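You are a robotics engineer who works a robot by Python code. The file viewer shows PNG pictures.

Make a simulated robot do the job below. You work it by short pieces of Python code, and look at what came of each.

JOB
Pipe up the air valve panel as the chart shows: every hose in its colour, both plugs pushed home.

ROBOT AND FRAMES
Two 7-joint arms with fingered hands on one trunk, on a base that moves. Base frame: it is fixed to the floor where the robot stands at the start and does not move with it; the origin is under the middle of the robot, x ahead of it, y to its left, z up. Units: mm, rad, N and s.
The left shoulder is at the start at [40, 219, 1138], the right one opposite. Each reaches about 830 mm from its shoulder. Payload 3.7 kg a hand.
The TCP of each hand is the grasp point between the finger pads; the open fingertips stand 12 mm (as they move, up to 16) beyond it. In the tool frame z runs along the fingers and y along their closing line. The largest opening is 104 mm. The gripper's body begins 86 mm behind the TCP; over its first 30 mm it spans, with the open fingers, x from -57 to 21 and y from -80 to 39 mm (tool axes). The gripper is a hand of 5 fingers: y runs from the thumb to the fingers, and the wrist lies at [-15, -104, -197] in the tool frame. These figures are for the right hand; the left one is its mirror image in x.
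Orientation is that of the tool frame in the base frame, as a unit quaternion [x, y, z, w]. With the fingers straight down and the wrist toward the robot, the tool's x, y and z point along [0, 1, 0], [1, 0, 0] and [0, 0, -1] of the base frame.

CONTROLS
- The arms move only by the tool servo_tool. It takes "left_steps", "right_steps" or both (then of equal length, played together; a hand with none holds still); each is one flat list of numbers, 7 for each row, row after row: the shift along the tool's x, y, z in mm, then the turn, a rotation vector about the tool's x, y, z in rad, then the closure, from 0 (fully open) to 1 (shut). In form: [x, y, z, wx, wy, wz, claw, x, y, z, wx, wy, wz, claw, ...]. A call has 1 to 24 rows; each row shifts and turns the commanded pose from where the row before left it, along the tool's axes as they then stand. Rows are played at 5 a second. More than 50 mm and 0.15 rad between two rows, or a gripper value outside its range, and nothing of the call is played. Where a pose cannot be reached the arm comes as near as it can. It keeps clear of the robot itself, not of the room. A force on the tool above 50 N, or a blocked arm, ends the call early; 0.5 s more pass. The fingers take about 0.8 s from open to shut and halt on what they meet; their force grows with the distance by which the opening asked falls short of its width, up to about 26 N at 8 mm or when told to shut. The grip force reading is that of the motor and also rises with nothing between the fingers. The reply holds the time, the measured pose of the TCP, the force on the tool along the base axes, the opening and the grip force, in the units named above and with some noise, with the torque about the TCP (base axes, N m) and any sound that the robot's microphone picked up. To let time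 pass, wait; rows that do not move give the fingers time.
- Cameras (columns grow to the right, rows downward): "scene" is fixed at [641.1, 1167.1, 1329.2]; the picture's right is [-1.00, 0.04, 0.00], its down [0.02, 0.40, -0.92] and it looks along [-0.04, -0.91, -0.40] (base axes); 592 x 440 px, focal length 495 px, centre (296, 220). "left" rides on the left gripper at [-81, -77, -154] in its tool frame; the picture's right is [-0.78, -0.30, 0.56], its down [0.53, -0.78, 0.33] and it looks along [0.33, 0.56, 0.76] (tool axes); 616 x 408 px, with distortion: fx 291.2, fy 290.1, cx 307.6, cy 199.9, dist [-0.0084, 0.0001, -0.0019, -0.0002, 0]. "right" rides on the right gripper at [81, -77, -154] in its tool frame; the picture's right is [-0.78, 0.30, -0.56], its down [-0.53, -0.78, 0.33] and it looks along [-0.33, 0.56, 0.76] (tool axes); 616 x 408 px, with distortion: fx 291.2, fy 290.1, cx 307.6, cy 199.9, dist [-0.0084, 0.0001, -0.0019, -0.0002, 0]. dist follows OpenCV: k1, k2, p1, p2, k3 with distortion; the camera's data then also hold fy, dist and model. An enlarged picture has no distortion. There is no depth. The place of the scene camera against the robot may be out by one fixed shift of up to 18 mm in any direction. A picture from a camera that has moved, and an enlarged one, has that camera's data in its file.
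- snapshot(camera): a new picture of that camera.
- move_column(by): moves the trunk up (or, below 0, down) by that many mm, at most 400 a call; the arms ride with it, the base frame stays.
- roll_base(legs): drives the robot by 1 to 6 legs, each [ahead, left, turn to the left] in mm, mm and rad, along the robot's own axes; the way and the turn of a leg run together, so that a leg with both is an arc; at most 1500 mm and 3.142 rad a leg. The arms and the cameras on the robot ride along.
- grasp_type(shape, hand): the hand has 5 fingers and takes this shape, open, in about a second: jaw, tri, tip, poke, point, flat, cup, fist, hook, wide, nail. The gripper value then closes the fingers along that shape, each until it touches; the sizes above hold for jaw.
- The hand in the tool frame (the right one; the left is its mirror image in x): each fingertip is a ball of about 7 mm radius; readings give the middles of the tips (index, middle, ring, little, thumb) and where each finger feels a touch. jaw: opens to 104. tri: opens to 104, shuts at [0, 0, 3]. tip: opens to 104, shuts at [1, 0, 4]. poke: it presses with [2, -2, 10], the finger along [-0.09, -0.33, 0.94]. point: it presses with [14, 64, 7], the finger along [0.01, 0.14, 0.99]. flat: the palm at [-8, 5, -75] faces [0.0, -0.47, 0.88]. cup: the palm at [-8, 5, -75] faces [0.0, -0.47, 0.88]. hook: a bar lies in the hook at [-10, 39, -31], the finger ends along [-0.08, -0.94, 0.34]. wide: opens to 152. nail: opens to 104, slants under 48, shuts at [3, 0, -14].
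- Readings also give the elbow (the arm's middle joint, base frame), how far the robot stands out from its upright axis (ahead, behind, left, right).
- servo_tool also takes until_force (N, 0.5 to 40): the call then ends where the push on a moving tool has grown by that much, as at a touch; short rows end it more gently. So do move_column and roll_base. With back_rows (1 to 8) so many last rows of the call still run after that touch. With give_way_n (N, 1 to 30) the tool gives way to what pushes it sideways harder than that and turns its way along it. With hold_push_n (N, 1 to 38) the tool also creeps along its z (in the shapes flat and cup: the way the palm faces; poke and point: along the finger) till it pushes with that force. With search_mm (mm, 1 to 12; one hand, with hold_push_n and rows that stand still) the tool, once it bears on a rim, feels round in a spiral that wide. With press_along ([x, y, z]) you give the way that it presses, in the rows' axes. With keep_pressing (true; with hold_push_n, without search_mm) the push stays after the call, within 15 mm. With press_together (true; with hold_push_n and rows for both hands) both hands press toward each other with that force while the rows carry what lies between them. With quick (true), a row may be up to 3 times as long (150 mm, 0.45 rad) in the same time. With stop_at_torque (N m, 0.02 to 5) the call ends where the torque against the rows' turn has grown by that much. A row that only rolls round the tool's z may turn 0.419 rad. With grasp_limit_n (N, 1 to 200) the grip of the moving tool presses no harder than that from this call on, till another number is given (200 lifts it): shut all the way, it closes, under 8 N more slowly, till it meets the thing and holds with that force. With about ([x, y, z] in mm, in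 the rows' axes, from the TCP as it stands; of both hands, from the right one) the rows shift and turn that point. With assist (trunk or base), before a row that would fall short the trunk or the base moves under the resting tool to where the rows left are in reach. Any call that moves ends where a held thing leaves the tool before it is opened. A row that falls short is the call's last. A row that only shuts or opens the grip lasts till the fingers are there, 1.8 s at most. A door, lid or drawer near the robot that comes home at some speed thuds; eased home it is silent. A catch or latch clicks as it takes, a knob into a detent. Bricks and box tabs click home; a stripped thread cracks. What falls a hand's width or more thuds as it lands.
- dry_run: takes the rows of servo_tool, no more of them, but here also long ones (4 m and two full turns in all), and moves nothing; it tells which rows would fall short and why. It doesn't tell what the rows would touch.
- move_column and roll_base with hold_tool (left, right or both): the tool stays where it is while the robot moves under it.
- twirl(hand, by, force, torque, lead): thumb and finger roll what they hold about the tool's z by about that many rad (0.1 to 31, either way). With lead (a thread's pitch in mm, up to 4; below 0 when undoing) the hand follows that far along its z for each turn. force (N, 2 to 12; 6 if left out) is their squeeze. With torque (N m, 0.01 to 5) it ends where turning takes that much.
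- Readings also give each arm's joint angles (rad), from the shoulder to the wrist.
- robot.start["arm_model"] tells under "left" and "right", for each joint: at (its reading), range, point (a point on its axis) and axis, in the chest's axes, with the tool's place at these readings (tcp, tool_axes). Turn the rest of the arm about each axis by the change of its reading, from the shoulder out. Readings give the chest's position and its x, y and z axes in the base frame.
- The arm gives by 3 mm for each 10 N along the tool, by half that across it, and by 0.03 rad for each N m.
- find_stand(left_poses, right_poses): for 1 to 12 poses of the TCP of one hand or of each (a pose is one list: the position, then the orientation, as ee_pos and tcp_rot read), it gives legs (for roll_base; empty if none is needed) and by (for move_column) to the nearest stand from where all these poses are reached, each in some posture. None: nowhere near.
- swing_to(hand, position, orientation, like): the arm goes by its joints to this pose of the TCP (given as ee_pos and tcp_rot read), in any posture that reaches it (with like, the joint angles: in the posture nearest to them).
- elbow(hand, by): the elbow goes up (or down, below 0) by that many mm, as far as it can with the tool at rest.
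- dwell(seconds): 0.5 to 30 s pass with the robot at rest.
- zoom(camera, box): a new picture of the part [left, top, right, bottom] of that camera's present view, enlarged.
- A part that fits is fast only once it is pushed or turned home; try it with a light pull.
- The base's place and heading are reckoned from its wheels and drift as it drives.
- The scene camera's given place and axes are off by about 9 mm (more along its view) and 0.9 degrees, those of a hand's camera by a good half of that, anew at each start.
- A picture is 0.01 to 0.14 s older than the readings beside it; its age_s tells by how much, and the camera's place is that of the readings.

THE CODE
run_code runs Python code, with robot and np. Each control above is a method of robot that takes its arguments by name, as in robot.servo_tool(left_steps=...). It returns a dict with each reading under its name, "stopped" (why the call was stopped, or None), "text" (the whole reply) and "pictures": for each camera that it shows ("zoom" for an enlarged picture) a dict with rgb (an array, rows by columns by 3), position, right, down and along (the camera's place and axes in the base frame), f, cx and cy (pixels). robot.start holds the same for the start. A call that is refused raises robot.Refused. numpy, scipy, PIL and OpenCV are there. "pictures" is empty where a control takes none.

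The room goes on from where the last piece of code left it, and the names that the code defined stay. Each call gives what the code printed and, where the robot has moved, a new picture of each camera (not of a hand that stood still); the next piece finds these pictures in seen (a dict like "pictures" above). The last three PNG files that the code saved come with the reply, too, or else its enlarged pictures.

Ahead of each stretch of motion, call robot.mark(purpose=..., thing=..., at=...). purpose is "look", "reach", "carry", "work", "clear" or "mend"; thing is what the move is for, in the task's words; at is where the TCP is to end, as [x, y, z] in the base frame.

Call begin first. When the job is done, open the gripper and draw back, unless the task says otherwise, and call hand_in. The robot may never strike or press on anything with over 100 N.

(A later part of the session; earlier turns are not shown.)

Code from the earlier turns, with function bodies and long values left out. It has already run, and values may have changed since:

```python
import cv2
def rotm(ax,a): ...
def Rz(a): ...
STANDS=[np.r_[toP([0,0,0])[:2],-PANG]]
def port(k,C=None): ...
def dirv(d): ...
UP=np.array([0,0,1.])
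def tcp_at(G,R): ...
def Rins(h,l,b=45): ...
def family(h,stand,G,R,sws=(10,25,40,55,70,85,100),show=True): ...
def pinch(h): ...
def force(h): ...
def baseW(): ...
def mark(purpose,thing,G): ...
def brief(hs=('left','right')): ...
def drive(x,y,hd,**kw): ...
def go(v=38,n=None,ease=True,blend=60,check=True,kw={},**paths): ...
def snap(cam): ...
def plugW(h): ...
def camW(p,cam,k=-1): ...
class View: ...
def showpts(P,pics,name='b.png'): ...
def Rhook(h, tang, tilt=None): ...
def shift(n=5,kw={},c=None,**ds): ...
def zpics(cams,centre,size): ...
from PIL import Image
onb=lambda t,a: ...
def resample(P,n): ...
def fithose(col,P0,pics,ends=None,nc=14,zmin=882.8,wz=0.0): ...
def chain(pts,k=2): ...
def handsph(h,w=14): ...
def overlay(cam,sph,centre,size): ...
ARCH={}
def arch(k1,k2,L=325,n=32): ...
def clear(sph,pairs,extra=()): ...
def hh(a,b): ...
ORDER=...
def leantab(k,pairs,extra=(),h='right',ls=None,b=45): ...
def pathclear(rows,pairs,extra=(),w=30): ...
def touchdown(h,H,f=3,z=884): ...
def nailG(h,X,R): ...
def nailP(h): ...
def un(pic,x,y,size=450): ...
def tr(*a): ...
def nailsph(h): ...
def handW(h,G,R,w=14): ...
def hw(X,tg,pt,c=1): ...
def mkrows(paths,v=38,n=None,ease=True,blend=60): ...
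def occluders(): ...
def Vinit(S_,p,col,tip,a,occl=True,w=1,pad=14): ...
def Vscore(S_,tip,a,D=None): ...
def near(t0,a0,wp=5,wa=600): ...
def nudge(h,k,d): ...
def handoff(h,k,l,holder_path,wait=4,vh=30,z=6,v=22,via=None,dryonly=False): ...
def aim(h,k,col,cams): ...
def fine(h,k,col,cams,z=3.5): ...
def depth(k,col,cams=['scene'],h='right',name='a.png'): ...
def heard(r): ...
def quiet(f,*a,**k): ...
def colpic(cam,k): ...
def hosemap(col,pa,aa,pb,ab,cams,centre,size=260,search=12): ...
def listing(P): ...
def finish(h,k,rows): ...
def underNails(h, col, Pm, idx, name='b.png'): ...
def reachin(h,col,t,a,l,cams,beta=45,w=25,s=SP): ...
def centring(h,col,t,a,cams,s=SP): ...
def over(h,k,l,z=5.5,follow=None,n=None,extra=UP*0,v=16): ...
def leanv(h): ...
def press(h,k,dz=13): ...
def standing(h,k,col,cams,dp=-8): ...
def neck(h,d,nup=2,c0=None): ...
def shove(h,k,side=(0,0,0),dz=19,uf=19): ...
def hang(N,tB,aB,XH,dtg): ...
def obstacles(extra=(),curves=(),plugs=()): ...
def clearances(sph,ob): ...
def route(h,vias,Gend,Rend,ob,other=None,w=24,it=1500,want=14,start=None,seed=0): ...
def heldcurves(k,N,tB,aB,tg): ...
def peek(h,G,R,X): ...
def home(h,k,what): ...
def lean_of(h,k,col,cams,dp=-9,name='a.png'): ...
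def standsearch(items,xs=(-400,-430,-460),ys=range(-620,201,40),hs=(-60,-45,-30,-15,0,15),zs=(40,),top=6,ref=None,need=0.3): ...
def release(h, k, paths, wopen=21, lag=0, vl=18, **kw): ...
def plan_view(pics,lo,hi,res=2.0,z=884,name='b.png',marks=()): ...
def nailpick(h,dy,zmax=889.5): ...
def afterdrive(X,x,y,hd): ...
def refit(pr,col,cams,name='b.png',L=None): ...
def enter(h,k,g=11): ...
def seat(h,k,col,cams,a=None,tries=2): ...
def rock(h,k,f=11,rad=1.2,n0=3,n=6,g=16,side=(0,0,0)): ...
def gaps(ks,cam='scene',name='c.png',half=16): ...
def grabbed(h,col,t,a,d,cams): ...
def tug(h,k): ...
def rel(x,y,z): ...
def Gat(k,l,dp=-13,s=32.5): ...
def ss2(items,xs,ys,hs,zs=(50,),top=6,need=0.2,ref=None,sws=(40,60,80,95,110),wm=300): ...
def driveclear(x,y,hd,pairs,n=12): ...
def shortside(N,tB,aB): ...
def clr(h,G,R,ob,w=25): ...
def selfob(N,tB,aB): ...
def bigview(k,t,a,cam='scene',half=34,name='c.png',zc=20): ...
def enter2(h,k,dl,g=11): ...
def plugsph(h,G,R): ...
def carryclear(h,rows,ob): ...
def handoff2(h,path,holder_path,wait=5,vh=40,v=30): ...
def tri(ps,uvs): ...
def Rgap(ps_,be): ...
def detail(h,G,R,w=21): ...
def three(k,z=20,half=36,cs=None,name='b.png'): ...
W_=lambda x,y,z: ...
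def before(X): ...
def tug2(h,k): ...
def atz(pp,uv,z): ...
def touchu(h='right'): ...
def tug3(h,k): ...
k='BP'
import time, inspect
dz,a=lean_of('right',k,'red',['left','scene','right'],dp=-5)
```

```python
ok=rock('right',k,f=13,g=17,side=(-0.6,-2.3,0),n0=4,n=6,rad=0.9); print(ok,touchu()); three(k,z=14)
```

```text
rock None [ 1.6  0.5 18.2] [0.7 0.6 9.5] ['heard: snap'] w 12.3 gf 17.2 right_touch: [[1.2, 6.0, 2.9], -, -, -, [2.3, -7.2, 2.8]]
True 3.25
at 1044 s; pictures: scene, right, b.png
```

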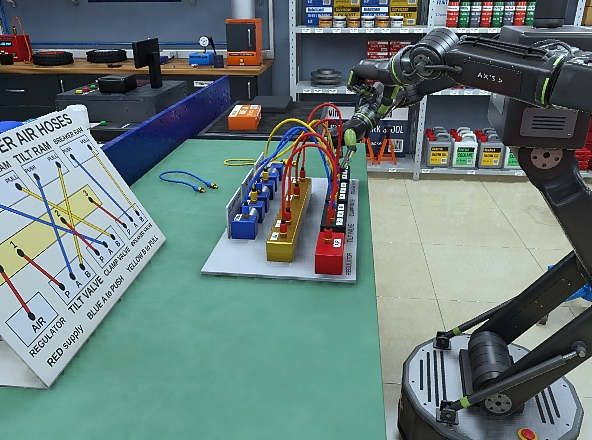

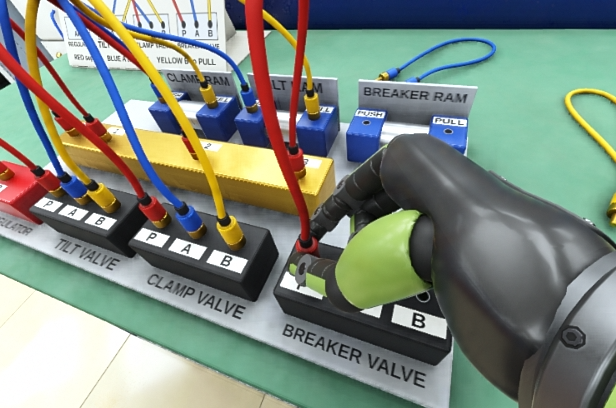

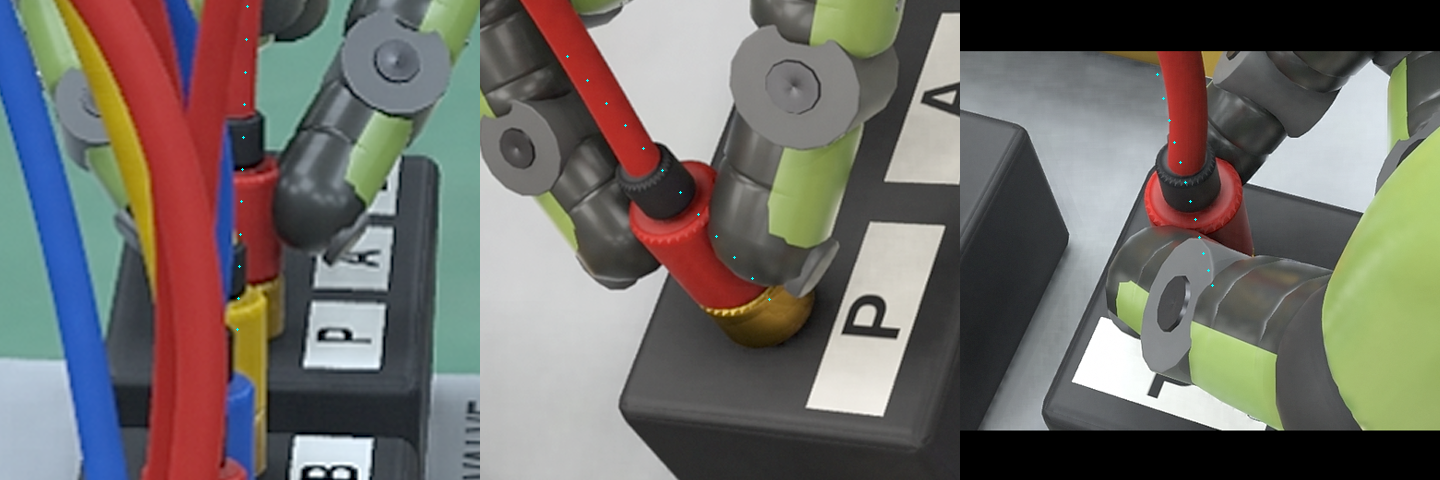

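```python
tug3('right',k); gaps([k,'M3'],'left')
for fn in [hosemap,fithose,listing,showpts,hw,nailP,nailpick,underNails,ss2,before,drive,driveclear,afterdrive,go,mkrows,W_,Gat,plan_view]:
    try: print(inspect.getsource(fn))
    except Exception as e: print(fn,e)
```

```text
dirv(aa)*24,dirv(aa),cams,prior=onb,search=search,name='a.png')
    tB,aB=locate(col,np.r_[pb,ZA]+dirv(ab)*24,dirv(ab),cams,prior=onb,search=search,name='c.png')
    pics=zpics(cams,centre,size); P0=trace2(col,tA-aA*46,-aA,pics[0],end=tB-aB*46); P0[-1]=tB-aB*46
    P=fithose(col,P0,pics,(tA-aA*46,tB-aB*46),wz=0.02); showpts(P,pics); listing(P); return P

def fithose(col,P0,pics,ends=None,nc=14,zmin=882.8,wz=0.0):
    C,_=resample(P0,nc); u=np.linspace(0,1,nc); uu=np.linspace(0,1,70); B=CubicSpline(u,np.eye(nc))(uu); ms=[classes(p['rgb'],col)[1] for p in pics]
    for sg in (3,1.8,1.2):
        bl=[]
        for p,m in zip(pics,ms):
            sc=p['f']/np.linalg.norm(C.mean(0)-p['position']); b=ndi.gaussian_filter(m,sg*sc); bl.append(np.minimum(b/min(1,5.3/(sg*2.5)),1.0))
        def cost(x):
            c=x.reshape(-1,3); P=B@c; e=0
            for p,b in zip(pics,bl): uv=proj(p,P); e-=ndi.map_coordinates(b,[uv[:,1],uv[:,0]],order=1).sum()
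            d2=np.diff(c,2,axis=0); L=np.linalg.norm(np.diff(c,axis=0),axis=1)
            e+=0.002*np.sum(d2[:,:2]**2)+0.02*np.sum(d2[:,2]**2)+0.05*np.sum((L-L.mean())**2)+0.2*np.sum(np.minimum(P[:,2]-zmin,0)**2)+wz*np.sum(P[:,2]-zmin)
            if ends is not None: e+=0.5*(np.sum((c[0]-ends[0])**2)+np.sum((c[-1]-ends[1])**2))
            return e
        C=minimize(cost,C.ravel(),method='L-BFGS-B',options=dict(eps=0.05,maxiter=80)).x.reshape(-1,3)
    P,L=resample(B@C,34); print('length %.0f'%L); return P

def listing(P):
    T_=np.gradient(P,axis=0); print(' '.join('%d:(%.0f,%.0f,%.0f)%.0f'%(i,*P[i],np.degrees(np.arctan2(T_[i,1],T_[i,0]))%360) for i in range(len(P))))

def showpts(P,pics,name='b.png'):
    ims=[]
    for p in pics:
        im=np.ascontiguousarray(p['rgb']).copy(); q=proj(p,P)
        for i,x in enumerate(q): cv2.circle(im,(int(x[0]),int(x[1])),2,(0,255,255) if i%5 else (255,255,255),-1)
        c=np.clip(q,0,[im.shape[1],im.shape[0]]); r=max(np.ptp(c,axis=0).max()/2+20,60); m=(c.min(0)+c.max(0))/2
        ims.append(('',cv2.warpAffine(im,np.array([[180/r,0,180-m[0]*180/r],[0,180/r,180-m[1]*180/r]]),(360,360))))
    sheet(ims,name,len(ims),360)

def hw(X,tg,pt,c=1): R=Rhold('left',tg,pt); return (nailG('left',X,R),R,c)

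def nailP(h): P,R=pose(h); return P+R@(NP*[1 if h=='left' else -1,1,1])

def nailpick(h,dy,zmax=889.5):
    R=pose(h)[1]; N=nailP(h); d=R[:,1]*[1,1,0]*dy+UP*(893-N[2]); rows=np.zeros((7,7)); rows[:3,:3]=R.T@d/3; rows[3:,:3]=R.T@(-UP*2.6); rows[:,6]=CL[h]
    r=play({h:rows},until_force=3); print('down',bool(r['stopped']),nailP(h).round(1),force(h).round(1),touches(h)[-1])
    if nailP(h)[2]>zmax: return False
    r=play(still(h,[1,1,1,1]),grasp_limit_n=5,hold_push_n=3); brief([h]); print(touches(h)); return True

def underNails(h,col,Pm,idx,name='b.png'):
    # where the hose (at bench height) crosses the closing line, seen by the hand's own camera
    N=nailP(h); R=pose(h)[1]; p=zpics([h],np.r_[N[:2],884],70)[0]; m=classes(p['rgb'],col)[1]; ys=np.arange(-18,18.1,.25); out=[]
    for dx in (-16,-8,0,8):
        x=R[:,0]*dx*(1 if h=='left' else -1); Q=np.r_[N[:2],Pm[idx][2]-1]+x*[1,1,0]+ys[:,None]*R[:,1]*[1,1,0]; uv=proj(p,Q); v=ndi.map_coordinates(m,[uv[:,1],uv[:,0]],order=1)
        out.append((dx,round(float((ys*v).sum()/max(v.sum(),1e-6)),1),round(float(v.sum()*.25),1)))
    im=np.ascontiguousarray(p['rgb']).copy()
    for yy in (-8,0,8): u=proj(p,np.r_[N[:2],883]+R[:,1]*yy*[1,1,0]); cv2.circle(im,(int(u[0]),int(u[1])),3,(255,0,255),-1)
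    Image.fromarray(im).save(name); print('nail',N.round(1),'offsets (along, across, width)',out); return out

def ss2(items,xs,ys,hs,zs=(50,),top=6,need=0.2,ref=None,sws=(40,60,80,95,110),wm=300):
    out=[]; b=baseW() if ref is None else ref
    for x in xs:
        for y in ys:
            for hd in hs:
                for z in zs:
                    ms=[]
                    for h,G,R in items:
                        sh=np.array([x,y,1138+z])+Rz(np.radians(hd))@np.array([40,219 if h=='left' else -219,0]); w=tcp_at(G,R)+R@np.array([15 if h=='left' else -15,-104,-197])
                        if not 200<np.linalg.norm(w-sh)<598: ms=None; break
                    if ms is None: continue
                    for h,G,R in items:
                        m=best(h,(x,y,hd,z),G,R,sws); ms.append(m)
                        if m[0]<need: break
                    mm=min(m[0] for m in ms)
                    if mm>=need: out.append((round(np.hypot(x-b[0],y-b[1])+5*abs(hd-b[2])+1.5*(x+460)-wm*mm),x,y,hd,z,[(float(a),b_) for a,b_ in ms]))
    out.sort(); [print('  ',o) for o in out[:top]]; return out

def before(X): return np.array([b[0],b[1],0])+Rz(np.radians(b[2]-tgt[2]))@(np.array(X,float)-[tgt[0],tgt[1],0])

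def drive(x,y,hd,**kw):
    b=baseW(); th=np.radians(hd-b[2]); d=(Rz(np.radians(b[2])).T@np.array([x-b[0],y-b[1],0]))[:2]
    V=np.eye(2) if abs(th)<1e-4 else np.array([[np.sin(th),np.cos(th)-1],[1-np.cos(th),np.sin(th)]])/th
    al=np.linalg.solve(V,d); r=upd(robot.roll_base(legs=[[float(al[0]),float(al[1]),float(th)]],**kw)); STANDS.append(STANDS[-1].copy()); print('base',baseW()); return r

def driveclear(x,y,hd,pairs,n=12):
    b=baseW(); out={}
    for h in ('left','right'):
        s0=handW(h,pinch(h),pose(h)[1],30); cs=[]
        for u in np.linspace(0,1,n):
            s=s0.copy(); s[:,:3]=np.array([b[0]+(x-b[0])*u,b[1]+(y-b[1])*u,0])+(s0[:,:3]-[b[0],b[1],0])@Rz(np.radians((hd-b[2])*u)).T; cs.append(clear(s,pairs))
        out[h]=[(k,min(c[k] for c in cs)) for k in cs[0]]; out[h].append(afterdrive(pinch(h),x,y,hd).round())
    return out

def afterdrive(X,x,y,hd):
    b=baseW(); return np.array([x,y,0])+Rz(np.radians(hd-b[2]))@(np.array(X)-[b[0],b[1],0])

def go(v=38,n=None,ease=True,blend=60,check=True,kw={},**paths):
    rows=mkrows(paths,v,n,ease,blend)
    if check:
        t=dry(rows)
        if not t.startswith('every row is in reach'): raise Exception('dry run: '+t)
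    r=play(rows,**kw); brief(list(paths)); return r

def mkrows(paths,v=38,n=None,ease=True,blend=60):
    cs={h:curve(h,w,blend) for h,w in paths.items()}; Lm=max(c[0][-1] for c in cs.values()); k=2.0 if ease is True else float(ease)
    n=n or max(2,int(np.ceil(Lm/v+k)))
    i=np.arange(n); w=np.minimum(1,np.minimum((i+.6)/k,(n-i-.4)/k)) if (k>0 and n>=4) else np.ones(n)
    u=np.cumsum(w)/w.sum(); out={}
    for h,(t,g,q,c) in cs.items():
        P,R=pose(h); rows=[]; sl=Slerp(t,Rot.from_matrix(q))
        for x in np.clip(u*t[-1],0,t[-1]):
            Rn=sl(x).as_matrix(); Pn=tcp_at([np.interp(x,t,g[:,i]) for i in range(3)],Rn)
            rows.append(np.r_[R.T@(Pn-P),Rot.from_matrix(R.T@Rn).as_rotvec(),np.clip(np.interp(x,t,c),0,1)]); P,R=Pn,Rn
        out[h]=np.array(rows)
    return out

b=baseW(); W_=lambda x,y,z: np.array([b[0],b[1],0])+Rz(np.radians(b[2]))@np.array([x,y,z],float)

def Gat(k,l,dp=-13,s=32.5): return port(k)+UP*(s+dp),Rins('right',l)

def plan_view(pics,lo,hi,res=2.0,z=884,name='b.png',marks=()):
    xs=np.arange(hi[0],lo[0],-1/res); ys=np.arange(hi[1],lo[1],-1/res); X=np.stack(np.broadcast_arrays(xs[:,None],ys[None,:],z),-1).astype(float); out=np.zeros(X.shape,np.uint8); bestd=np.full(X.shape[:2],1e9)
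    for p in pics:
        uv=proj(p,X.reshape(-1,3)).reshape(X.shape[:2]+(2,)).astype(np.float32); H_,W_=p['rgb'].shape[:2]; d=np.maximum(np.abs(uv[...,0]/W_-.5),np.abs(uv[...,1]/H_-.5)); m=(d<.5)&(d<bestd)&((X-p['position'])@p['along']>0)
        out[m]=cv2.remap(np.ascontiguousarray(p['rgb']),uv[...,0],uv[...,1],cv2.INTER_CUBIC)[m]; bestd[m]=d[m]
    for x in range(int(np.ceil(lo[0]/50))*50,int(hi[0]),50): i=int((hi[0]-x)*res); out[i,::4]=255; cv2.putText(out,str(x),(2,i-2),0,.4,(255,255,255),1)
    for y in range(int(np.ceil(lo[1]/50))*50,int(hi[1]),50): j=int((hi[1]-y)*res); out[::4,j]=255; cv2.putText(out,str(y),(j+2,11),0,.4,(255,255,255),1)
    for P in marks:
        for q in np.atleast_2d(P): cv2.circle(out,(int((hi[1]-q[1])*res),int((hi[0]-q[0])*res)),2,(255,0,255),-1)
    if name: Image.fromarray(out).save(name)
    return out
at 1046 s; pictures: scene, c.png
```

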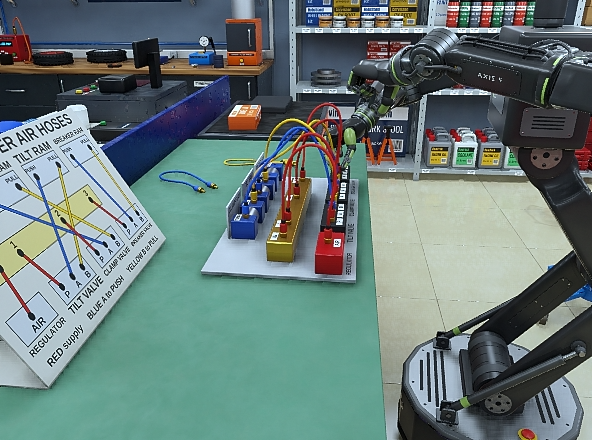

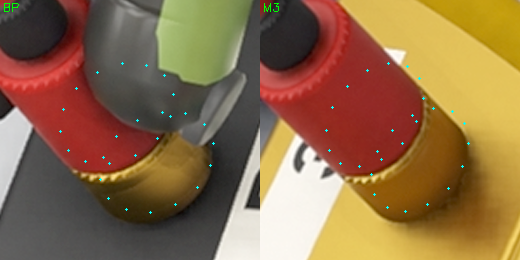

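```python
print(force('right').round(1),(pinch('right')-port(k)).round(1), baseW())
pics=zpics(['right','scene'],np.array([400,-170,884.]),330)
ims=[plan_view([p],(230,-330),(560,0),res=1.6,name=None) for p in pics]
Image.fromarray(np.hstack(ims)).save('b.png')
```

```text
[-3.1  0.2  0. ] [ 3.7  0.7 20.3] [-470.71 -191.45   -5.62]
at 1046 s; pictures: b.png
```

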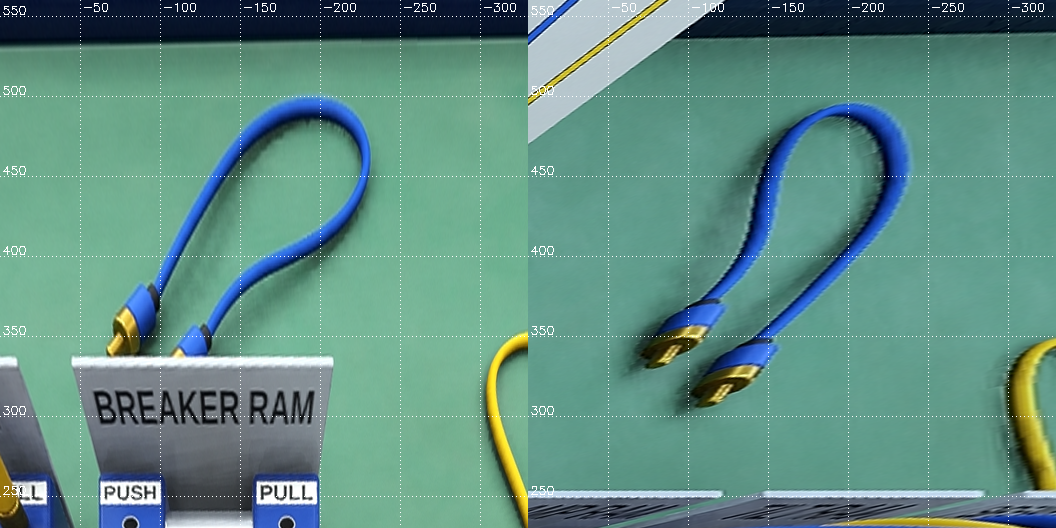

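```python
shift(1,right=UP*1.8+np.array([-0.6,0,0])); print('pull',force('right').round(1),(pinch('right')-port(k)).round(1))
Pb=hosemap('blue',[355,-90],145,[330,-123],140,['scene','right'],[410,-170,884],size=300)
```

```text
pull [-1.9  0.9 -0.3] [ 2.1  0.9 20.9]
tip [326.6 -69.3 887.1] a [-0.79  0.61 -0.01] G [351.2 -88.2 887.4] az 142 scores [108, 441]
tip [ 302.5 -100.4  887.3] a [-0.78  0.62 -0.01] G [ 326.7 -119.8  887.6] az 141 scores [107, 137]
length 381
0:(363,-97,887)325 1:(372,-104,889)326 2:(382,-110,890)328 3:(392,-116,891)330 4:(402,-121,891)332 5:(412,-127,891)335 6:(423,-131,890)336 7:(433,-136,889)335 8:(444,-141,887)332 9:(454,-147,886)327 10:(463,-153,885)323 11:(472,-161,884)317 12:(480,-169,884)309 13:(486,-179,883)299 14:(491,-189,883)285 15:(492,-201,883)263 16:(488,-212,883)239 17:(481,-220,884)219 18:(470,-226,884)201 19:(459,-228,884)185 20:(448,-228,884)171 21:(437,-224,884)159 22:(426,-219,884)149 23:(417,-212,885)141 24:(408,-205,885)135 25:(401,-196,886)131 26:(393,-187,887)128 27:(386,-178,888)127 28:(379,-169,889)128 29:(372,-160,890)130 30:(365,-151,890)133 31:(356,-143,890)137 32:(348,-136,889)142 33:(338,-129,888)145
at 1047 s; pictures: scene, a.png, c.png, b.png
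```

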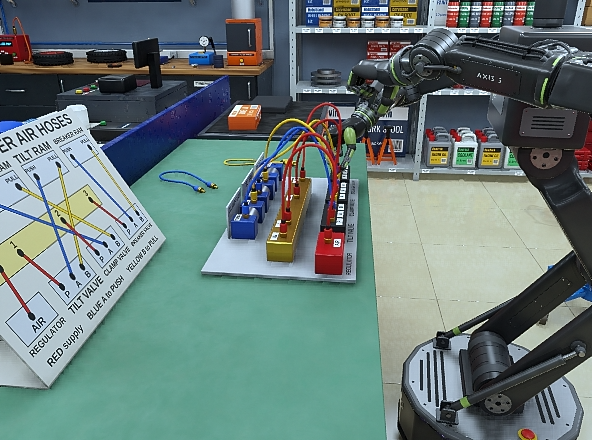

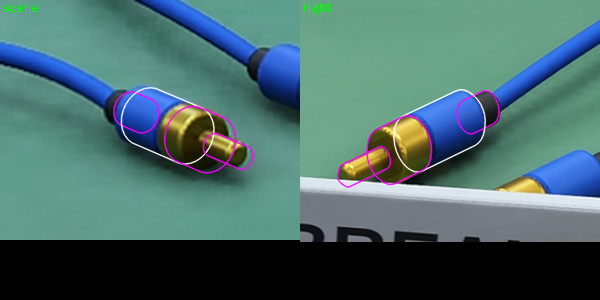

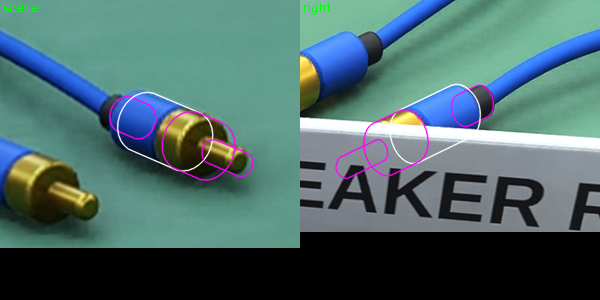

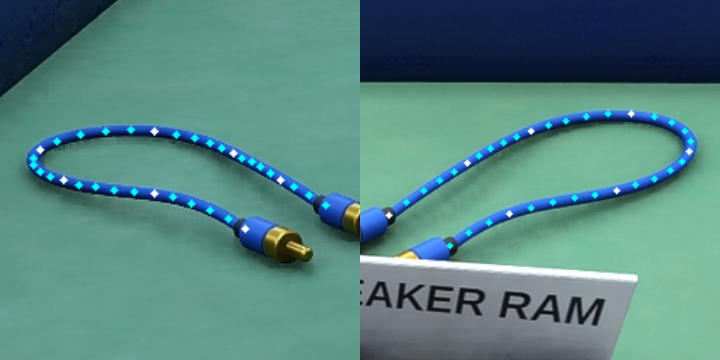

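```python
def hwt(X,tg,tilt,pt=0,c=1):
    t=dirv(tg)*np.cos(np.radians(tilt))+UP*np.sin(np.radians(tilt)); R=Rhook('left',t)@rotm([1,0,0],-np.radians(pt)); return (nailG('left',X,R),R,c)
G_,R_,_=hwt([437,-224,884],339,15); print(R_.round(2), (tcp_at(G_,R_)+R_@[15,-104,-197]).round())
for idx,tg in ((21,339),(12,317),(22,329)):
    for tilt in (0,12,20):
        G_,R_,_=hwt(Pb[idx],tg,tilt); print(idx,tg,'tilt',tilt,'wrist',(tcp_at(G_,R_)+R_@[15,-104,-197]).round())
        ss2([('left',G_,R_)],(-425,-405),range(-420,-60,60),(-30,-45,-60,-75),zs=(0,),top=2,need=0.05)
```

```text
[[ 0.9  -0.36  0.24]
 [-0.35 -0.93 -0.09]
 [ 0.26  0.   -0.97]] [ 446. -116. 1065.]
21 339 tilt 0 wrist [ 491. -134. 1067.]
21 339 tilt 12 wrist [ 455. -120. 1067.]
21 339 tilt 20 wrist [ 431. -111. 1062.]
12 317 tilt 0 wrist [ 564. -105. 1067.]
12 317 tilt 12 wrist [ 536.  -79. 1066.]
12 317 tilt 20 wrist [ 517.  -62. 1062.]
22 329 tilt 0 wrist [ 495. -139. 1067.]
22 329 tilt 12 wrist [ 462. -120. 1067.]
22 329 tilt 20 wrist [ 441. -107. 1062.]
at 1047 s; pictures: none, as the robot has not moved
```

```python
ims=[robot.start['pictures'][c]['rgb'] for c in ('left','right')]+[snap('left')['rgb']]
Image.fromarray(np.hstack(ims)).save('b.png')
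z=robot.zoom(camera='scene',box=[330,220,592,440]); Image.fromarray(z['pictures']['zoom']['rgb']).save('c.png')
print(robot.start['stands out'] if 'stands out' in robot.start else [k_ for k_ in robot.start])
```

```text
[435.0, 360.0, 602.0, 387.0]
at 1047 s; pictures: b.png, c.png
```

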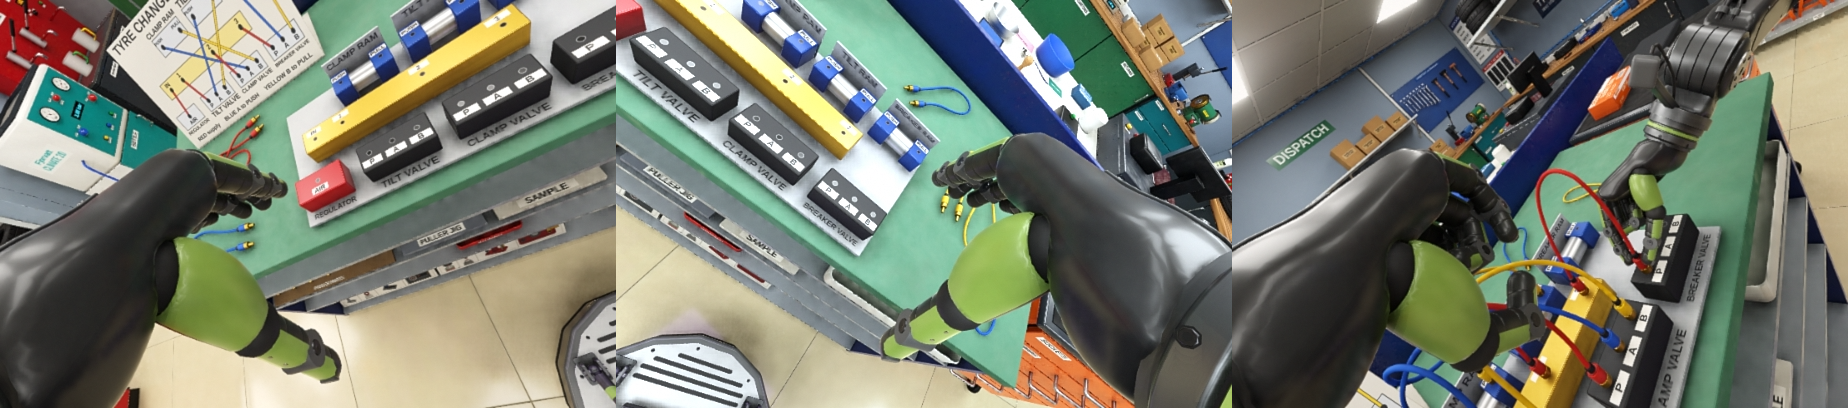

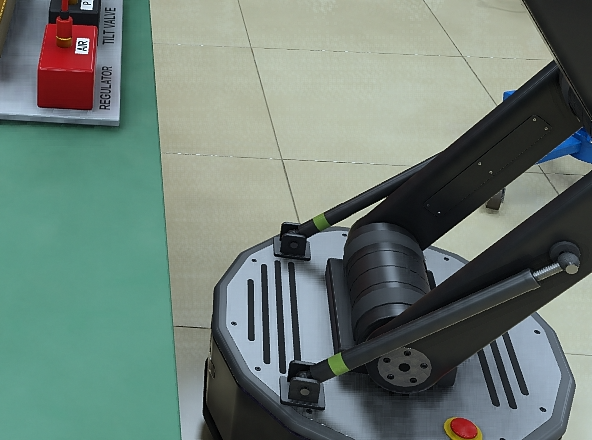

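```python
print(len(STANDS),STANDS[0],STANDS[-1])
z=robot.zoom(camera='left',box=[416,60,616,408]); pz=z['pictures']['zoom']; Image.fromarray(pz['rgb']).save('c.png'); print(pz['rgb'].shape)
Image.fromarray(cv2.resize(robot.start['pictures']['left']['rgb'],None,fx=2,fy=2,interpolation=cv2.INTER_CUBIC)).save('a.png')
Image.fromarray(cv2.resize(robot.start['pictures']['right']['rgb'],None,fx=2,fy=2,interpolation=cv2.INTER_CUBIC)).save('b.png')
```

```text
13 [-494.3  -190.38    0.15] [-509.   -185.99    0.17]
(411, 616, 3)
at 1047 s; pictures: c.png, a.png, b.png
```

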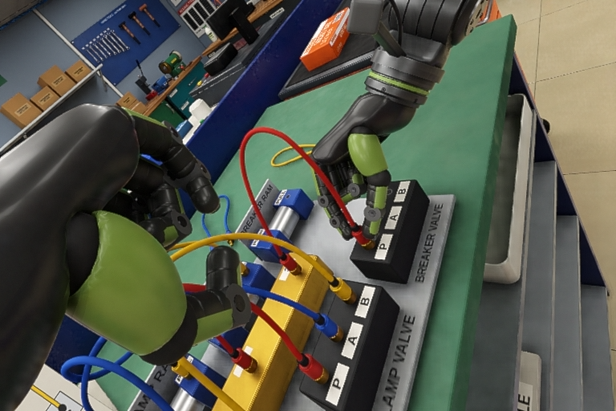

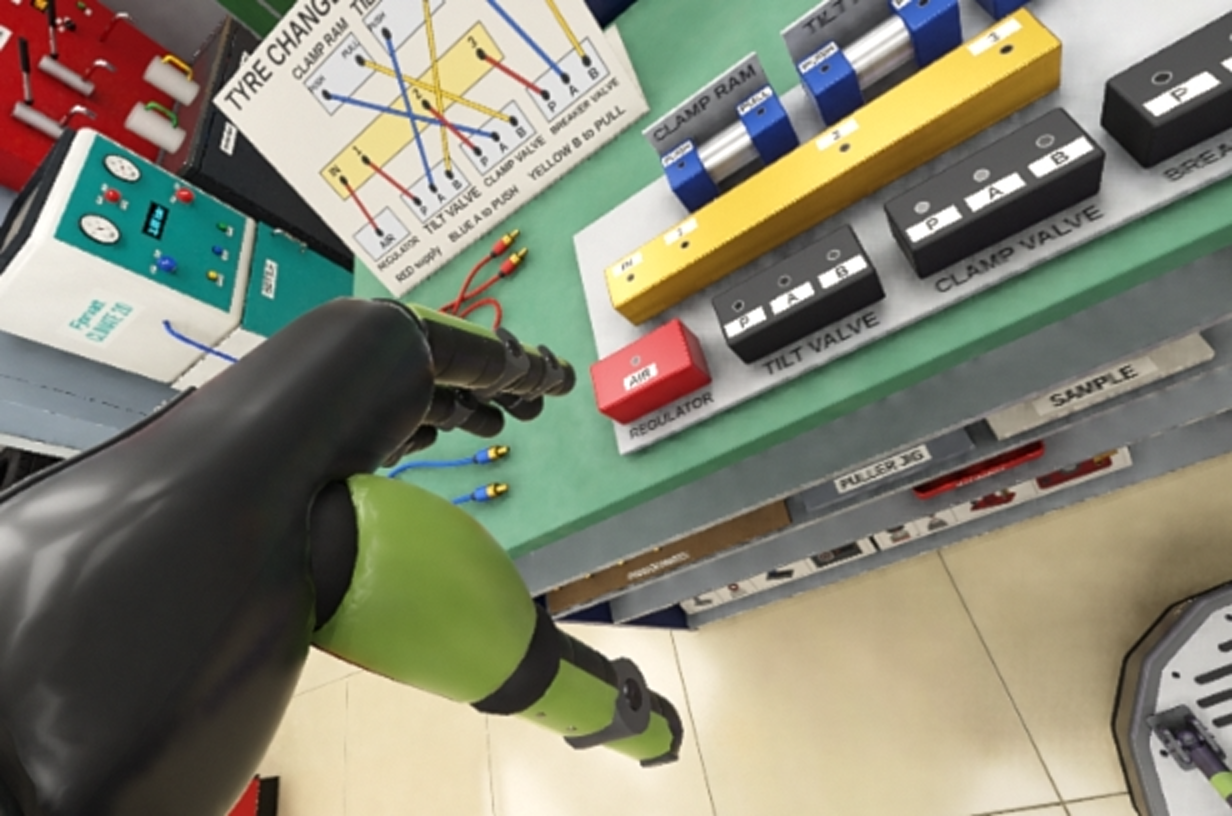

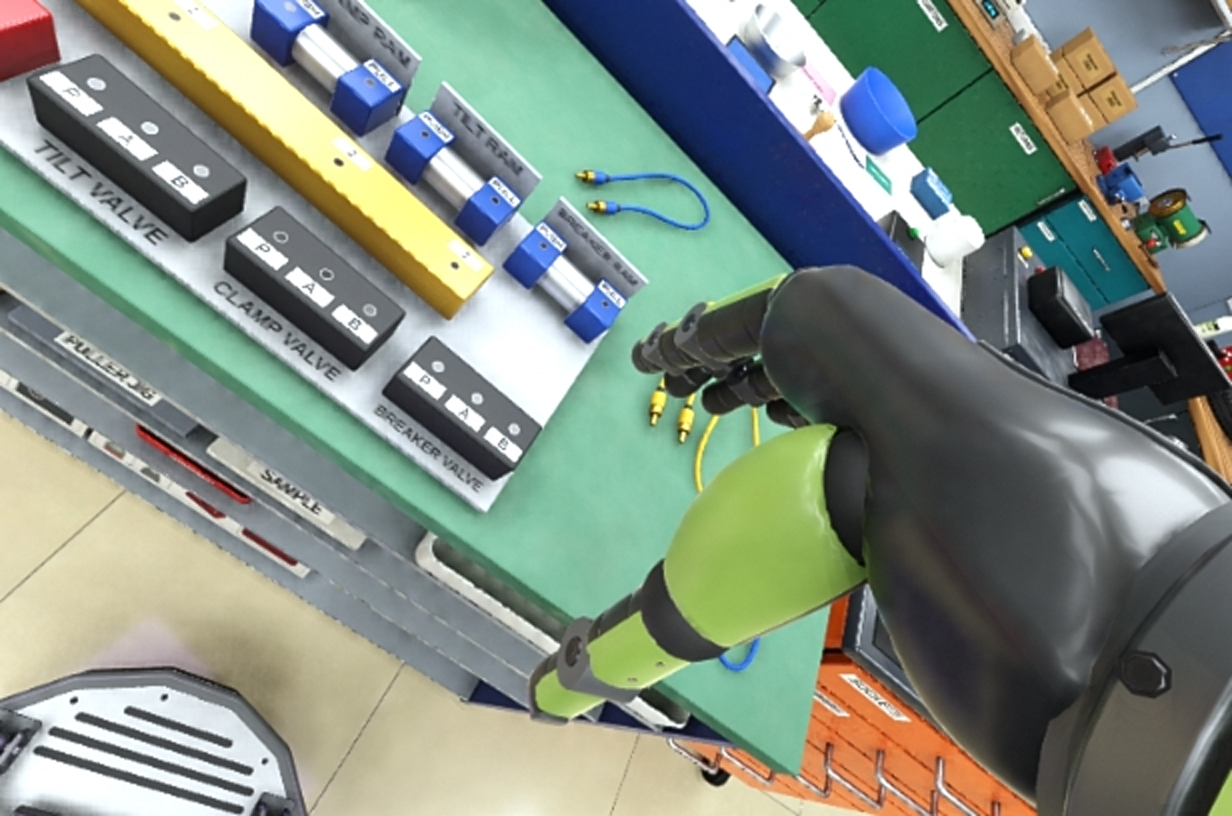

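```python
pl=camW(robot.start['pictures']['left'],'left',0); pr_=camW(robot.start['pictures']['right'],'right',0)
print('left foot',atz(pl,(694/2,629/2),0).round(),'right foot',atz(pr_,(467/2,701/2),0).round())
for z_ in (0,40,80): print(z_,'lowest edge',atz(pl,(940/2,548/2),z_).round(),atz(pl,(1200/2,463/2),z_).round(),atz(pr_,(120/2,490/2),z_).round(),atz(pr_,(400/2,660/2),z_).round())
pzw=camW(pz,'left')
for uv in [(608,290),(575,215),(556,170),(550,300),(522,200)]:
    print(uv,[atz(pzw,uv,z_).round()[[0,2]] for z_ in (50,250,450,650,750)])
# base outline
for z_ in (150,200,250,300):
    print('base z',z_,[round(float(np.linalg.norm(atz(p,np.array(uv)/2,z_)[:2]-STANDS[0][:2]))) for p,uv in [(pl,(1113,720)),(pl,(1124,650)),(pl,(1175,600)),(pr_,(85,670)),(pr_,(165,668)),(pr_,(240,695)),(pr_,(288,740))]])
```

```text
!! camera moved since reading [ 71.2  -44.43 -83.43]
!! camera moved since reading [ 150.41  -90.75 -207.72]
left foot [-67. 703.   0.] right foot [ -47. -598.    0.]
0 lowest edge [-55. 157.   0.] [ -47. -258.    0.] [-66. 168.   0.] [ -51. -427.    0.]
40 lowest edge [-62. 156.  40.] [ -54. -247.   40.] [-71. 160.  40.] [ -56. -417.   40.]
80 lowest edge [-68. 154.  80.] [ -60. -235.   80.] [-76. 152.  80.] [ -62. -407.   80.]
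(608, 290) [array([-59.,  50.]), array([-85., 250.]), array([-112.,  450.]), array([-138.,  650.]), array([-151.,  750.])]
(575, 215) [array([ 5., 50.]), array([-32., 250.]), array([-69., 450.]), array([-107.,  650.]), array([-125.,  750.])]
(556, 170) [array([55., 50.]), array([  9., 250.]), array([-37., 450.]), array([-83., 650.]), array([-105.,  750.])]
(550, 300) [array([54., 50.]), array([  8., 250.]), array([-37., 450.]), array([-83., 650.]), array([-106.,  750.])]
(522, 200) [array([141.,  50.]), array([ 81., 250.]), array([ 20., 450.]), array([-41., 650.]), array([-71., 750.])]
base z 150 [273, 281, 277, 268, 266, 264, 272]
base z 200 [277, 285, 279, 267, 266, 264, 269]
base z 250 [282, 288, 281, 267, 267, 264, 266]
base z 300 [286, 292, 284, 267, 268, 264, 264]
at 1047 s; pictures: none, as the robot has not moved
```

```python
ARCH['BP','M3']=refit(('BP','M3'),'red',['scene','left']); print([p for p in ORDER])
def armclear(h,stand,G,R,sw,pairs):
    o=[x for x in family(h,stand,G,R,(sw,),False) if x[1]]
    if not o: return None
    ps=o[0][5]; Wp=lambda p: np.array([stand[0],stand[1],1136.4+stand[3]])+Rz(np.radians(stand[2]))@p
    sh,el,wr=Wp(ps[1]),Wp(ps[3]),Wp(ps[5]); pts=np.r_[np.linspace(sh,el,12),np.linspace(el,wr,12)]
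    return clear(np.c_[pts,np.full(24,58)],pairs),el.round(),round(float(np.linalg.norm(wr-sh)))
for idx,tg,tilt in ((20,0,12),(20,5,15),(20,0,20),(21,350,20),(20,10,20),(20,355,25),(19,15,12)):
    G_,R_,_=hwt(Pb[idx],tg,tilt); print(idx,tg,'tilt',tilt,'wrist',(tcp_at(G_,R_)+R_@[15,-104,-197]).round())
    o=ss2([('left',G_,R_)],(-388,),range(-340,-140,40),(-45,-55,-65,-75),zs=(-30,50),top=0,need=0.05,sws=(40,60,80,95))
    for x in o[:3]: print('   ',x,armclear('left',x[1:5],G_,R_,x[5][0][1],ORDER[:8]))
```

```text
length 325
('BP', 'M3') top [  34. -107. 1101.] max shift 34
[('CP', 'M2'), ('AIR', 'IN'), ('TP', 'M1'), ('CA', 'Cpush'), ('CB', 'Cpull'), ('TA', 'Tpush'), ('TB', 'Tpull'), ('BP', 'M3'), ('BA', 'Bpush'), ('BB', 'Bpull')]
20 0 tilt 12 wrist [ 427. -124. 1067.]
    (370, -388, -180, -75, -30, [(0.56, 60)]) ({'plug': (20, 'Tpull'), 'hose': (-48, 'BP'), 'panel': 39}, array([ 134.,  -81., 1051.]), 595)
20 5 tilt 15 wrist [ 409. -127. 1066.]
    (271, -388, -220, -55, -30, [(0.57, 60)]) ({'plug': (12, 'M3'), 'hose': (-48, 'BP'), 'panel': 39}, array([ 119.,  -66., 1050.]), 595)
    (272, -388, -180, -65, -30, [(0.72, 60)]) ({'plug': (-1, 'Tpull'), 'hose': (-38, 'BP'), 'panel': 30}, array([ 125.,  -43., 1039.]), 582)
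    (273, -388, -180, -55, -30, [(0.55, 60)]) ({'plug': (11, 'Tpull'), 'hose': (-32, 'BP'), 'panel': 40}, array([ 123.,  -49., 1052.]), 596)
20 0 tilt 20 wrist [ 402. -124. 1062.]
    (246, -388, -180, -55, -30, [(0.64, 60)]) ({'plug': (2, 'Tpull'), 'hose': (-30, 'TB'), 'panel': 33}, array([ 120.,  -36., 1044.]), 589)
    (247, -388, -220, -55, -30, [(0.65, 60)]) ({'plug': (3, 'M3'), 'hose': (-40, 'BP'), 'panel': 32}, array([ 115.,  -53., 1043.]), 588)
    (251, -388, -180, -65, -30, [(0.79, 80)]) ({'plug': (19, 'Tpull'), 'hose': (-29, 'TB'), 'panel': 49}, array([ 124.,  -21., 1066.]), 575)
21 350 tilt 20 wrist [ 410. -114. 1062.]
    (275, -388, -180, -65, -30, [(0.71, 80)]) ({'plug': (21, 'Tpull'), 'hose': (-24, 'BP'), 'panel': 51}, array([ 126.,  -28., 1068.]), 583)
    (276, -388, -180, -55, -30, [(0.54, 60)]) ({'plug': (9, 'Tpull'), 'hose': (-28, 'BP'), 'panel': 38}, array([ 122.,  -43., 1051.]), 596)
    (277, -388, -220, -55, -30, [(0.55, 60)]) ({'plug': (11, 'M3'), 'hose': (-45, 'BP'), 'panel': 38}, array([ 118.,  -62., 1050.]), 596)
20 10 tilt 20 wrist [ 385. -133. 1062.]
    (193, -388, -220, -55, -30, [(0.83, 60)]) ({'plug': (-8, 'M3'), 'hose': (-31, 'BP'), 'panel': 24}, array([ 107.,  -36., 1029.]), 571)
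    (195, -388, -180, -55, -30, [(0.81, 60)]) ({'plug': (-9, 'Tpull'), 'hose': (-40, 'TB'), 'panel': 24}, array([ 113.,  -19., 1031.]), 573)
    (206, -388, -180, -65, -30, [(0.94, 80)]) ({'plug': (17, 'Tpull'), 'hose': (-40, 'TB'), 'panel': 47}, array([ 117.,   -5., 1062.]), 558)
20 355 tilt 25 wrist [ 396. -119. 1058.]
    (225, -388, -180, -55, -30, [(0.71, 60)]) ({'plug': (-6, 'Tpull'), 'hose': (-39, 'TB'), 'panel': 26}, array([ 116.,  -24., 1036.]), 583)
    (229, -388, -220, -55, -30, [(0.71, 60)]) ({'plug': (-4, 'M3'), 'hose': (-35, 'BP'), 'panel': 26}, array([ 110.,  -43., 1036.]), 583)
    (236, -388, -180, -65, -30, [(0.84, 80)]) ({'plug': (16, 'Tpull'), 'hose': (-38, 'TB'), 'panel': 45}, array([ 120.,  -11., 1062.]), 570)
19 15 tilt 12 wrist [ 413. -133. 1067.]
    (284, -388, -180, -65, -30, [(0.68, 60)]) ({'plug': (3, 'Tpull'), 'hose': (-45, 'BP'), 'panel': 32}, array([ 128.,  -52., 1042.]), 585)
    (291, -388, -220, -65, -30, [(0.67, 80)]) ({'plug': (31, 'M3'), 'hose': (-50, 'BP'), 'panel': 54}, array([ 125.,  -62., 1071.]), 586)
    (323, -388, -260, -65, -30, [(0.63, 95)]) ({'plug': (56, 'Tpull'), 'hose': (-48, 'BP'), 'panel': 70}, array([ 121.,  -86., 1093.]), 589)
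at 1047 s; pictures: b.png
```

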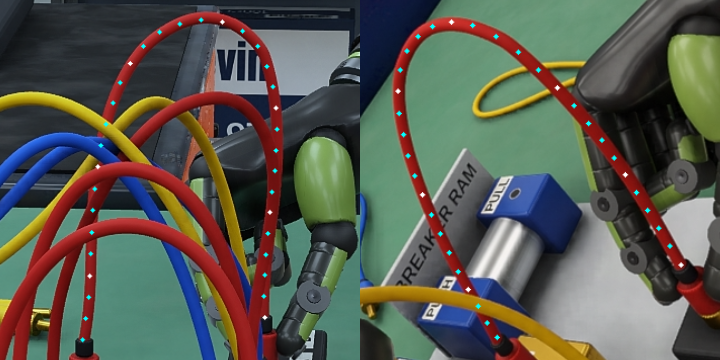

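```python
def search3(G,R,xs,ys,hs,zs,sws=(60,80,95,110,125,140),pairs=ORDER[:8],need=0.12,dmax=600,top=4):
    out=[]; w=tcp_at(G,R)+R@np.array([15,-104,-197])
    for x in xs:
        for y in ys:
            for hd in hs:
                for z in zs:
                    sh=np.array([x,y,1138+z])+Rz(np.radians(hd))@np.array([40,219,0])
                    if np.linalg.norm(w-sh)>dmax: continue
                    for o in family('left',(x,y,hd,z),G,R,sws,False):
                        if not o[1] or o[3]<need: continue
                        ps=o[5]; Wp=lambda p: np.array([x,y,1136.4+z])+Rz(np.radians(hd))@p
                        s_,e_,w_=Wp(ps[1]),Wp(ps[3]),Wp(ps[5]); pts=np.r_[np.linspace(s_,e_,12),np.linspace(e_,w_,12)]; c=clear(np.c_[pts,np.full(24,55)],pairs)
                        out.append((min(c['hose'][0],c['plug'][0],c['panel']),x,y,hd,z,o[0],round(o[3],2),e_.round(),round(float(np.linalg.norm(w_-s_)))))
    out.sort(key=lambda t:-t[0]); [print('   ',t) for t in out[:top]]; return out
t0=time.time()
for idx,tg,tilt,pt in ((20,5,15,0),(20,0,20,0),(20,10,20,0),(20,0,30,0),(14,105,0,10),(13,119,0,15)):
    G_,R_,_=hwt(Pb[idx],tg,tilt,pt); print(idx,tg,'tilt',tilt,pt,'wrist',(tcp_at(G_,R_)+R_@[15,-104,-197]).round())
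    search3(G_,R_,(-388,),range(-440,-200,50),(-50,-62,-75),(30,95),top=3)
print(time.time()-t0)
```

```text
20 5 tilt 15 0 wrist [ 409. -127. 1066.]
    (-12, -388, -240, -62, 30, 110, 0.34, array([ 125.,  -80., 1139.]), 594)
    (-18, -388, -240, -75, 30, 95, 0.15, array([ 119.,  -94., 1121.]), 590)
    (-25, -388, -240, -62, 30, 95, 0.57, array([ 122.,  -77., 1121.]), 594)
20 0 tilt 20 0 wrist [ 402. -124. 1062.]
    (-2, -388, -290, -75, 30, 60, 0.49, array([ 107., -138., 1079.]), 596)
    (-7, -388, -290, -62, 30, 110, 0.28, array([ 116., -104., 1137.]), 594)
    (-7, -388, -290, -75, 30, 80, 0.26, array([ 108., -129., 1101.]), 596)
20 10 tilt 20 0 wrist [ 385. -133. 1062.]
    (34, -388, -290, -75, 95, 110, 0.16, array([ 108., -127., 1169.]), 592)
    (30, -388, -240, -62, 95, 110, 0.38, array([ 117.,  -69., 1172.]), 586)
    (30, -388, -240, -75, 95, 110, 0.17, array([ 114.,  -87., 1174.]), 582)
20 0 tilt 30 0 wrist [ 372. -124. 1052.]
    (31, -388, -240, -62, 95, 110, 0.26, array([ 110.,  -52., 1171.]), 578)
    (26, -388, -240, -50, 95, 110, 0.23, array([ 105.,  -57., 1162.]), 593)
    (24, -388, -340, -62, 95, 110, 0.16, array([  97., -128., 1162.]), 594)
14 105 tilt 0 10 wrist [ 357. -207. 1045.]
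    (99, -388, -440, -62, 95, 140, 0.66, array([ 103., -227., 1197.]), 587)
    (97, -388, -390, -62, 95, 140, 0.79, array([ 111., -191., 1210.]), 575)
    (94, -388, -440, -50, 95, 140, 0.38, array([  97., -216., 1188.]), 593)
13 119 tilt 0 15 wrist [ 348. -235. 1033.]
    (95, -388, -390, -62, 95, 140, 0.45, array([ 114., -198., 1211.]), 566)
    (93, -388, -440, -62, 95, 140, 0.78, array([ 105., -230., 1202.]), 576)
    (90, -388, -440, -50, 95, 140, 0.32, array([  99., -220., 1193.]), 585)
2.931269407272339
at 1047 s; pictures: none, as the robot has not moved
```

```python
for idx,tg,tilt,pt in ((13,113,0,0),(13,113,0,5)):
    G_,R_,_=hwt(Pb[idx],tg,tilt,pt); print(idx,tg,'tilt',tilt,pt,'wrist',(tcp_at(G_,R_)+R_@[15,-104,-197]).round())
    o=search3(G_,R_,(-400,-388),range(-460,-300,30),(-45,-52,-60,-68),(50,),top=0,sws=(60,80,95,110,125),dmax=594)
    from collections import defaultdict
    D_=defaultdict(list)
    for t in o: D_[t[1:4]].append((t[5],t[0],t[6]))
    for key in sorted(D_,key=lambda q:(-q[2],q[0],-q[1])):
        v=sorted(D_[key])
        if min(x[1] for x in v)>0: print(key,[(a,int(b_),float(c)) for a,b_,c in v])
```

```text
13 113 tilt 0 0 wrist [ 384. -203. 1066.]
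(-388, -370, -52) [(60, 14, 0.64), (80, 9, 0.64), (95, 17, 0.64), (110, 31, 0.64), (125, 50, 0.41)]
(-400, -340, -60) [(60, 12, 0.65), (80, 7, 0.65), (95, 15, 0.65), (110, 30, 0.65), (125, 49, 0.46)]
(-400, -370, -60) [(60, 31, 0.6), (80, 25, 0.6), (95, 31, 0.6), (110, 44, 0.6), (125, 60, 0.6)]
(-388, -370, -60) [(60, 17, 0.73), (80, 10, 0.73), (95, 20, 0.73), (110, 37, 0.73), (125, 58, 0.26)]
(-388, -400, -60) [(60, 37, 0.67), (80, 29, 0.67), (95, 35, 0.67), (110, 50, 0.67), (125, 70, 0.63)]
(-400, -340, -68) [(60, 21, 0.69), (80, 14, 0.68), (95, 22, 0.49), (110, 38, 0.23)]
(-400, -370, -68) [(60, 41, 0.63), (80, 34, 0.61), (95, 39, 0.43), (110, 53, 0.2)]
(-388, -340, -68) [(60, 10, 0.78), (80, 1, 0.53), (95, 14, 0.29)]
(-388, -370, -68) [(60, 29, 0.72), (80, 18, 0.46), (95, 27, 0.24)]
(-388, -400, -68) [(60, 51, 0.67), (80, 41, 0.42), (95, 46, 0.21)]
13 113 tilt 0 5 wrist [ 369. -209. 1056.]
(-388, -400, -45) [(60, 19, 0.62), (80, 11, 0.62), (95, 17, 0.62), (110, 31, 0.62), (125, 48, 0.44)]
(-400, -370, -52) [(60, 12, 0.65), (80, 3, 0.65), (95, 11, 0.65), (110, 26, 0.65), (125, 45, 0.45)]
(-400, -400, -52) [(60, 31, 0.6), (80, 22, 0.6), (95, 27, 0.6), (110, 40, 0.6), (125, 57, 0.51)]
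(-388, -400, -52) [(60, 18, 0.74), (80, 5, 0.74), (95, 13, 0.74), (110, 32, 0.74), (125, 54, 0.39)]
(-388, -430, -52) [(60, 37, 0.68), (80, 26, 0.68), (95, 30, 0.68), (110, 45, 0.68), (125, 65, 0.48)]
(-400, -370, -60) [(60, 16, 0.74), (80, 3, 0.74), (95, 12, 0.74), (110, 31, 0.74), (125, 53, 0.46)]
(-400, -400, -60) [(60, 36, 0.69), (80, 24, 0.69), (95, 29, 0.69), (110, 44, 0.69), (125, 64, 0.69)]
(-400, -430, -60) [(60, 58, 0.61), (80, 49, 0.61), (95, 51, 0.61), (110, 62, 0.61), (125, 78, 0.61)]
(-388, -400, -60) [(60, 25, 0.81), (80, 9, 0.81), (95, 16, 0.67), (110, 37, 0.48)]
(-388, -430, -60) [(60, 46, 0.74), (80, 32, 0.74), (95, 36, 0.6), (110, 51, 0.4)]
(-388, -460, -60) [(60, 58, 0.64), (80, 59, 0.65), (95, 61, 0.59), (110, 72, 0.42), (125, 89, 0.14)]
(-400, -370, -68) [(60, 28, 0.74), (80, 13, 0.5), (95, 19, 0.29)]
(-400, -400, -68) [(60, 49, 0.69), (80, 36, 0.45), (95, 40, 0.26)]
(-400, -430, -68) [(60, 60, 0.6), (80, 64, 0.44), (95, 66, 0.26)]
(-388, -400, -68) [(60, 38, 0.61), (80, 21, 0.36), (95, 27, 0.14)]
(-388, -430, -68) [(60, 53, 0.57), (80, 47, 0.33), (95, 50, 0.13)]
(-388, -460, -68) [(60, 61, 0.54), (80, 72, 0.32), (95, 79, 0.15)]
at 1047 s; pictures: none, as the robot has not moved
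```

```python
items=[('right',*Gat('BA',272)),('right',*Gat('Bpush',262)),('right',np.array([5,-275,1015.]),Rins('right',272)),('right',np.array([145,-150,1030.]),Rins('right',265)),('left',*hw([90,-260,1240],15,0)[:2]),('left',*hw([80,-150,1160],15,0)[:2])]
PK=(-400,-420,-60)
o=ss2(items,(-490,-470,-450),range(-340,-180,35),(-5,-12,-20,-28),ref=np.array(PK),top=8)
for l in (255,260,265,270): print(l,clear(handW('right',*Gat('Bpush',l),14),ORDER[:8],extra=['BA']),clear(handW('right',*Gat('Bpush',l),22),ORDER[:8],extra=['BA']))
for l in (262,270,278): print(l,clear(handW('right',*Gat('BA',l),14),ORDER[:8]),clear(handW('right',*Gat('BA',l),22),ORDER[:8]))
```

```text
(334, -490, -235, -5, 50, [(0.74, 80), (0.34, 80), (0.57, 80), (0.58, 95), (0.62, 95), (0.66, 95)])
   (336, -490, -200, -5, 50, [(0.69, 80), (0.44, 80), (0.57, 80), (0.67, 95), (0.52, 95), (0.7, 95)])
   (341, -470, -235, -5, 50, [(0.67, 80), (0.39, 80), (0.49, 110), (0.62, 95), (0.67, 95), (0.68, 95)])
   (342, -490, -270, -5, 50, [(0.65, 80), (0.21, 80), (0.59, 80), (0.48, 95), (0.62, 95), (0.63, 95)])
   (342, -470, -270, -5, 50, [(0.66, 80), (0.28, 80), (0.51, 110), (0.52, 95), (0.66, 95), (0.64, 95)])
   (344, -470, -200, -5, 50, [(0.61, 80), (0.5, 80), (0.49, 95), (0.71, 95), (0.59, 95), (0.72, 95)])
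   (349, -450, -270, -5, 50, [(0.66, 80), (0.33, 80), (0.43, 110), (0.56, 95), (0.67, 95), (0.65, 95)])
   (352, -450, -305, -5, 50, [(0.56, 80), (0.21, 80), (0.46, 110), (0.45, 95), (0.63, 95), (0.62, 80)])
255 {'plug': (42, 'Tpull'), 'hose': (21, 'BP'), 'panel': 4} {'plug': (42, 'Tpull'), 'hose': (21, 'BP'), 'panel': 1}
260 {'plug': (43, 'Tpull'), 'hose': (28, 'BP'), 'panel': 3} {'plug': (44, 'Tpull'), 'hose': (28, 'BP'), 'panel': 0}
265 {'plug': (44, 'Tpull'), 'hose': (36, 'BP'), 'panel': 2} {'plug': (45, 'Tpull'), 'hose': (36, 'BP'), 'panel': -1}
270 {'plug': (45, 'Tpull'), 'hose': (44, 'BP'), 'panel': -2} {'plug': (46, 'Tpull'), 'hose': (44, 'BP'), 'panel': -2}
262 {'plug': (24, 'BP'), 'hose': (30, 'BP'), 'panel': 14} {'plug': (25, 'BP'), 'hose': (31, 'BP'), 'panel': 14}
270 {'plug': (26, 'BP'), 'hose': (32, 'BP'), 'panel': 14} {'plug': (27, 'BP'), 'hose': (33, 'BP'), 'panel': 14}
278 {'plug': (24, 'BP'), 'hose': (30, 'BP'), 'panel': 14} {'plug': (25, 'BP'), 'hose': (31, 'BP'), 'panel': 14}
at 1047 s; pictures: none, as the robot has not moved
```

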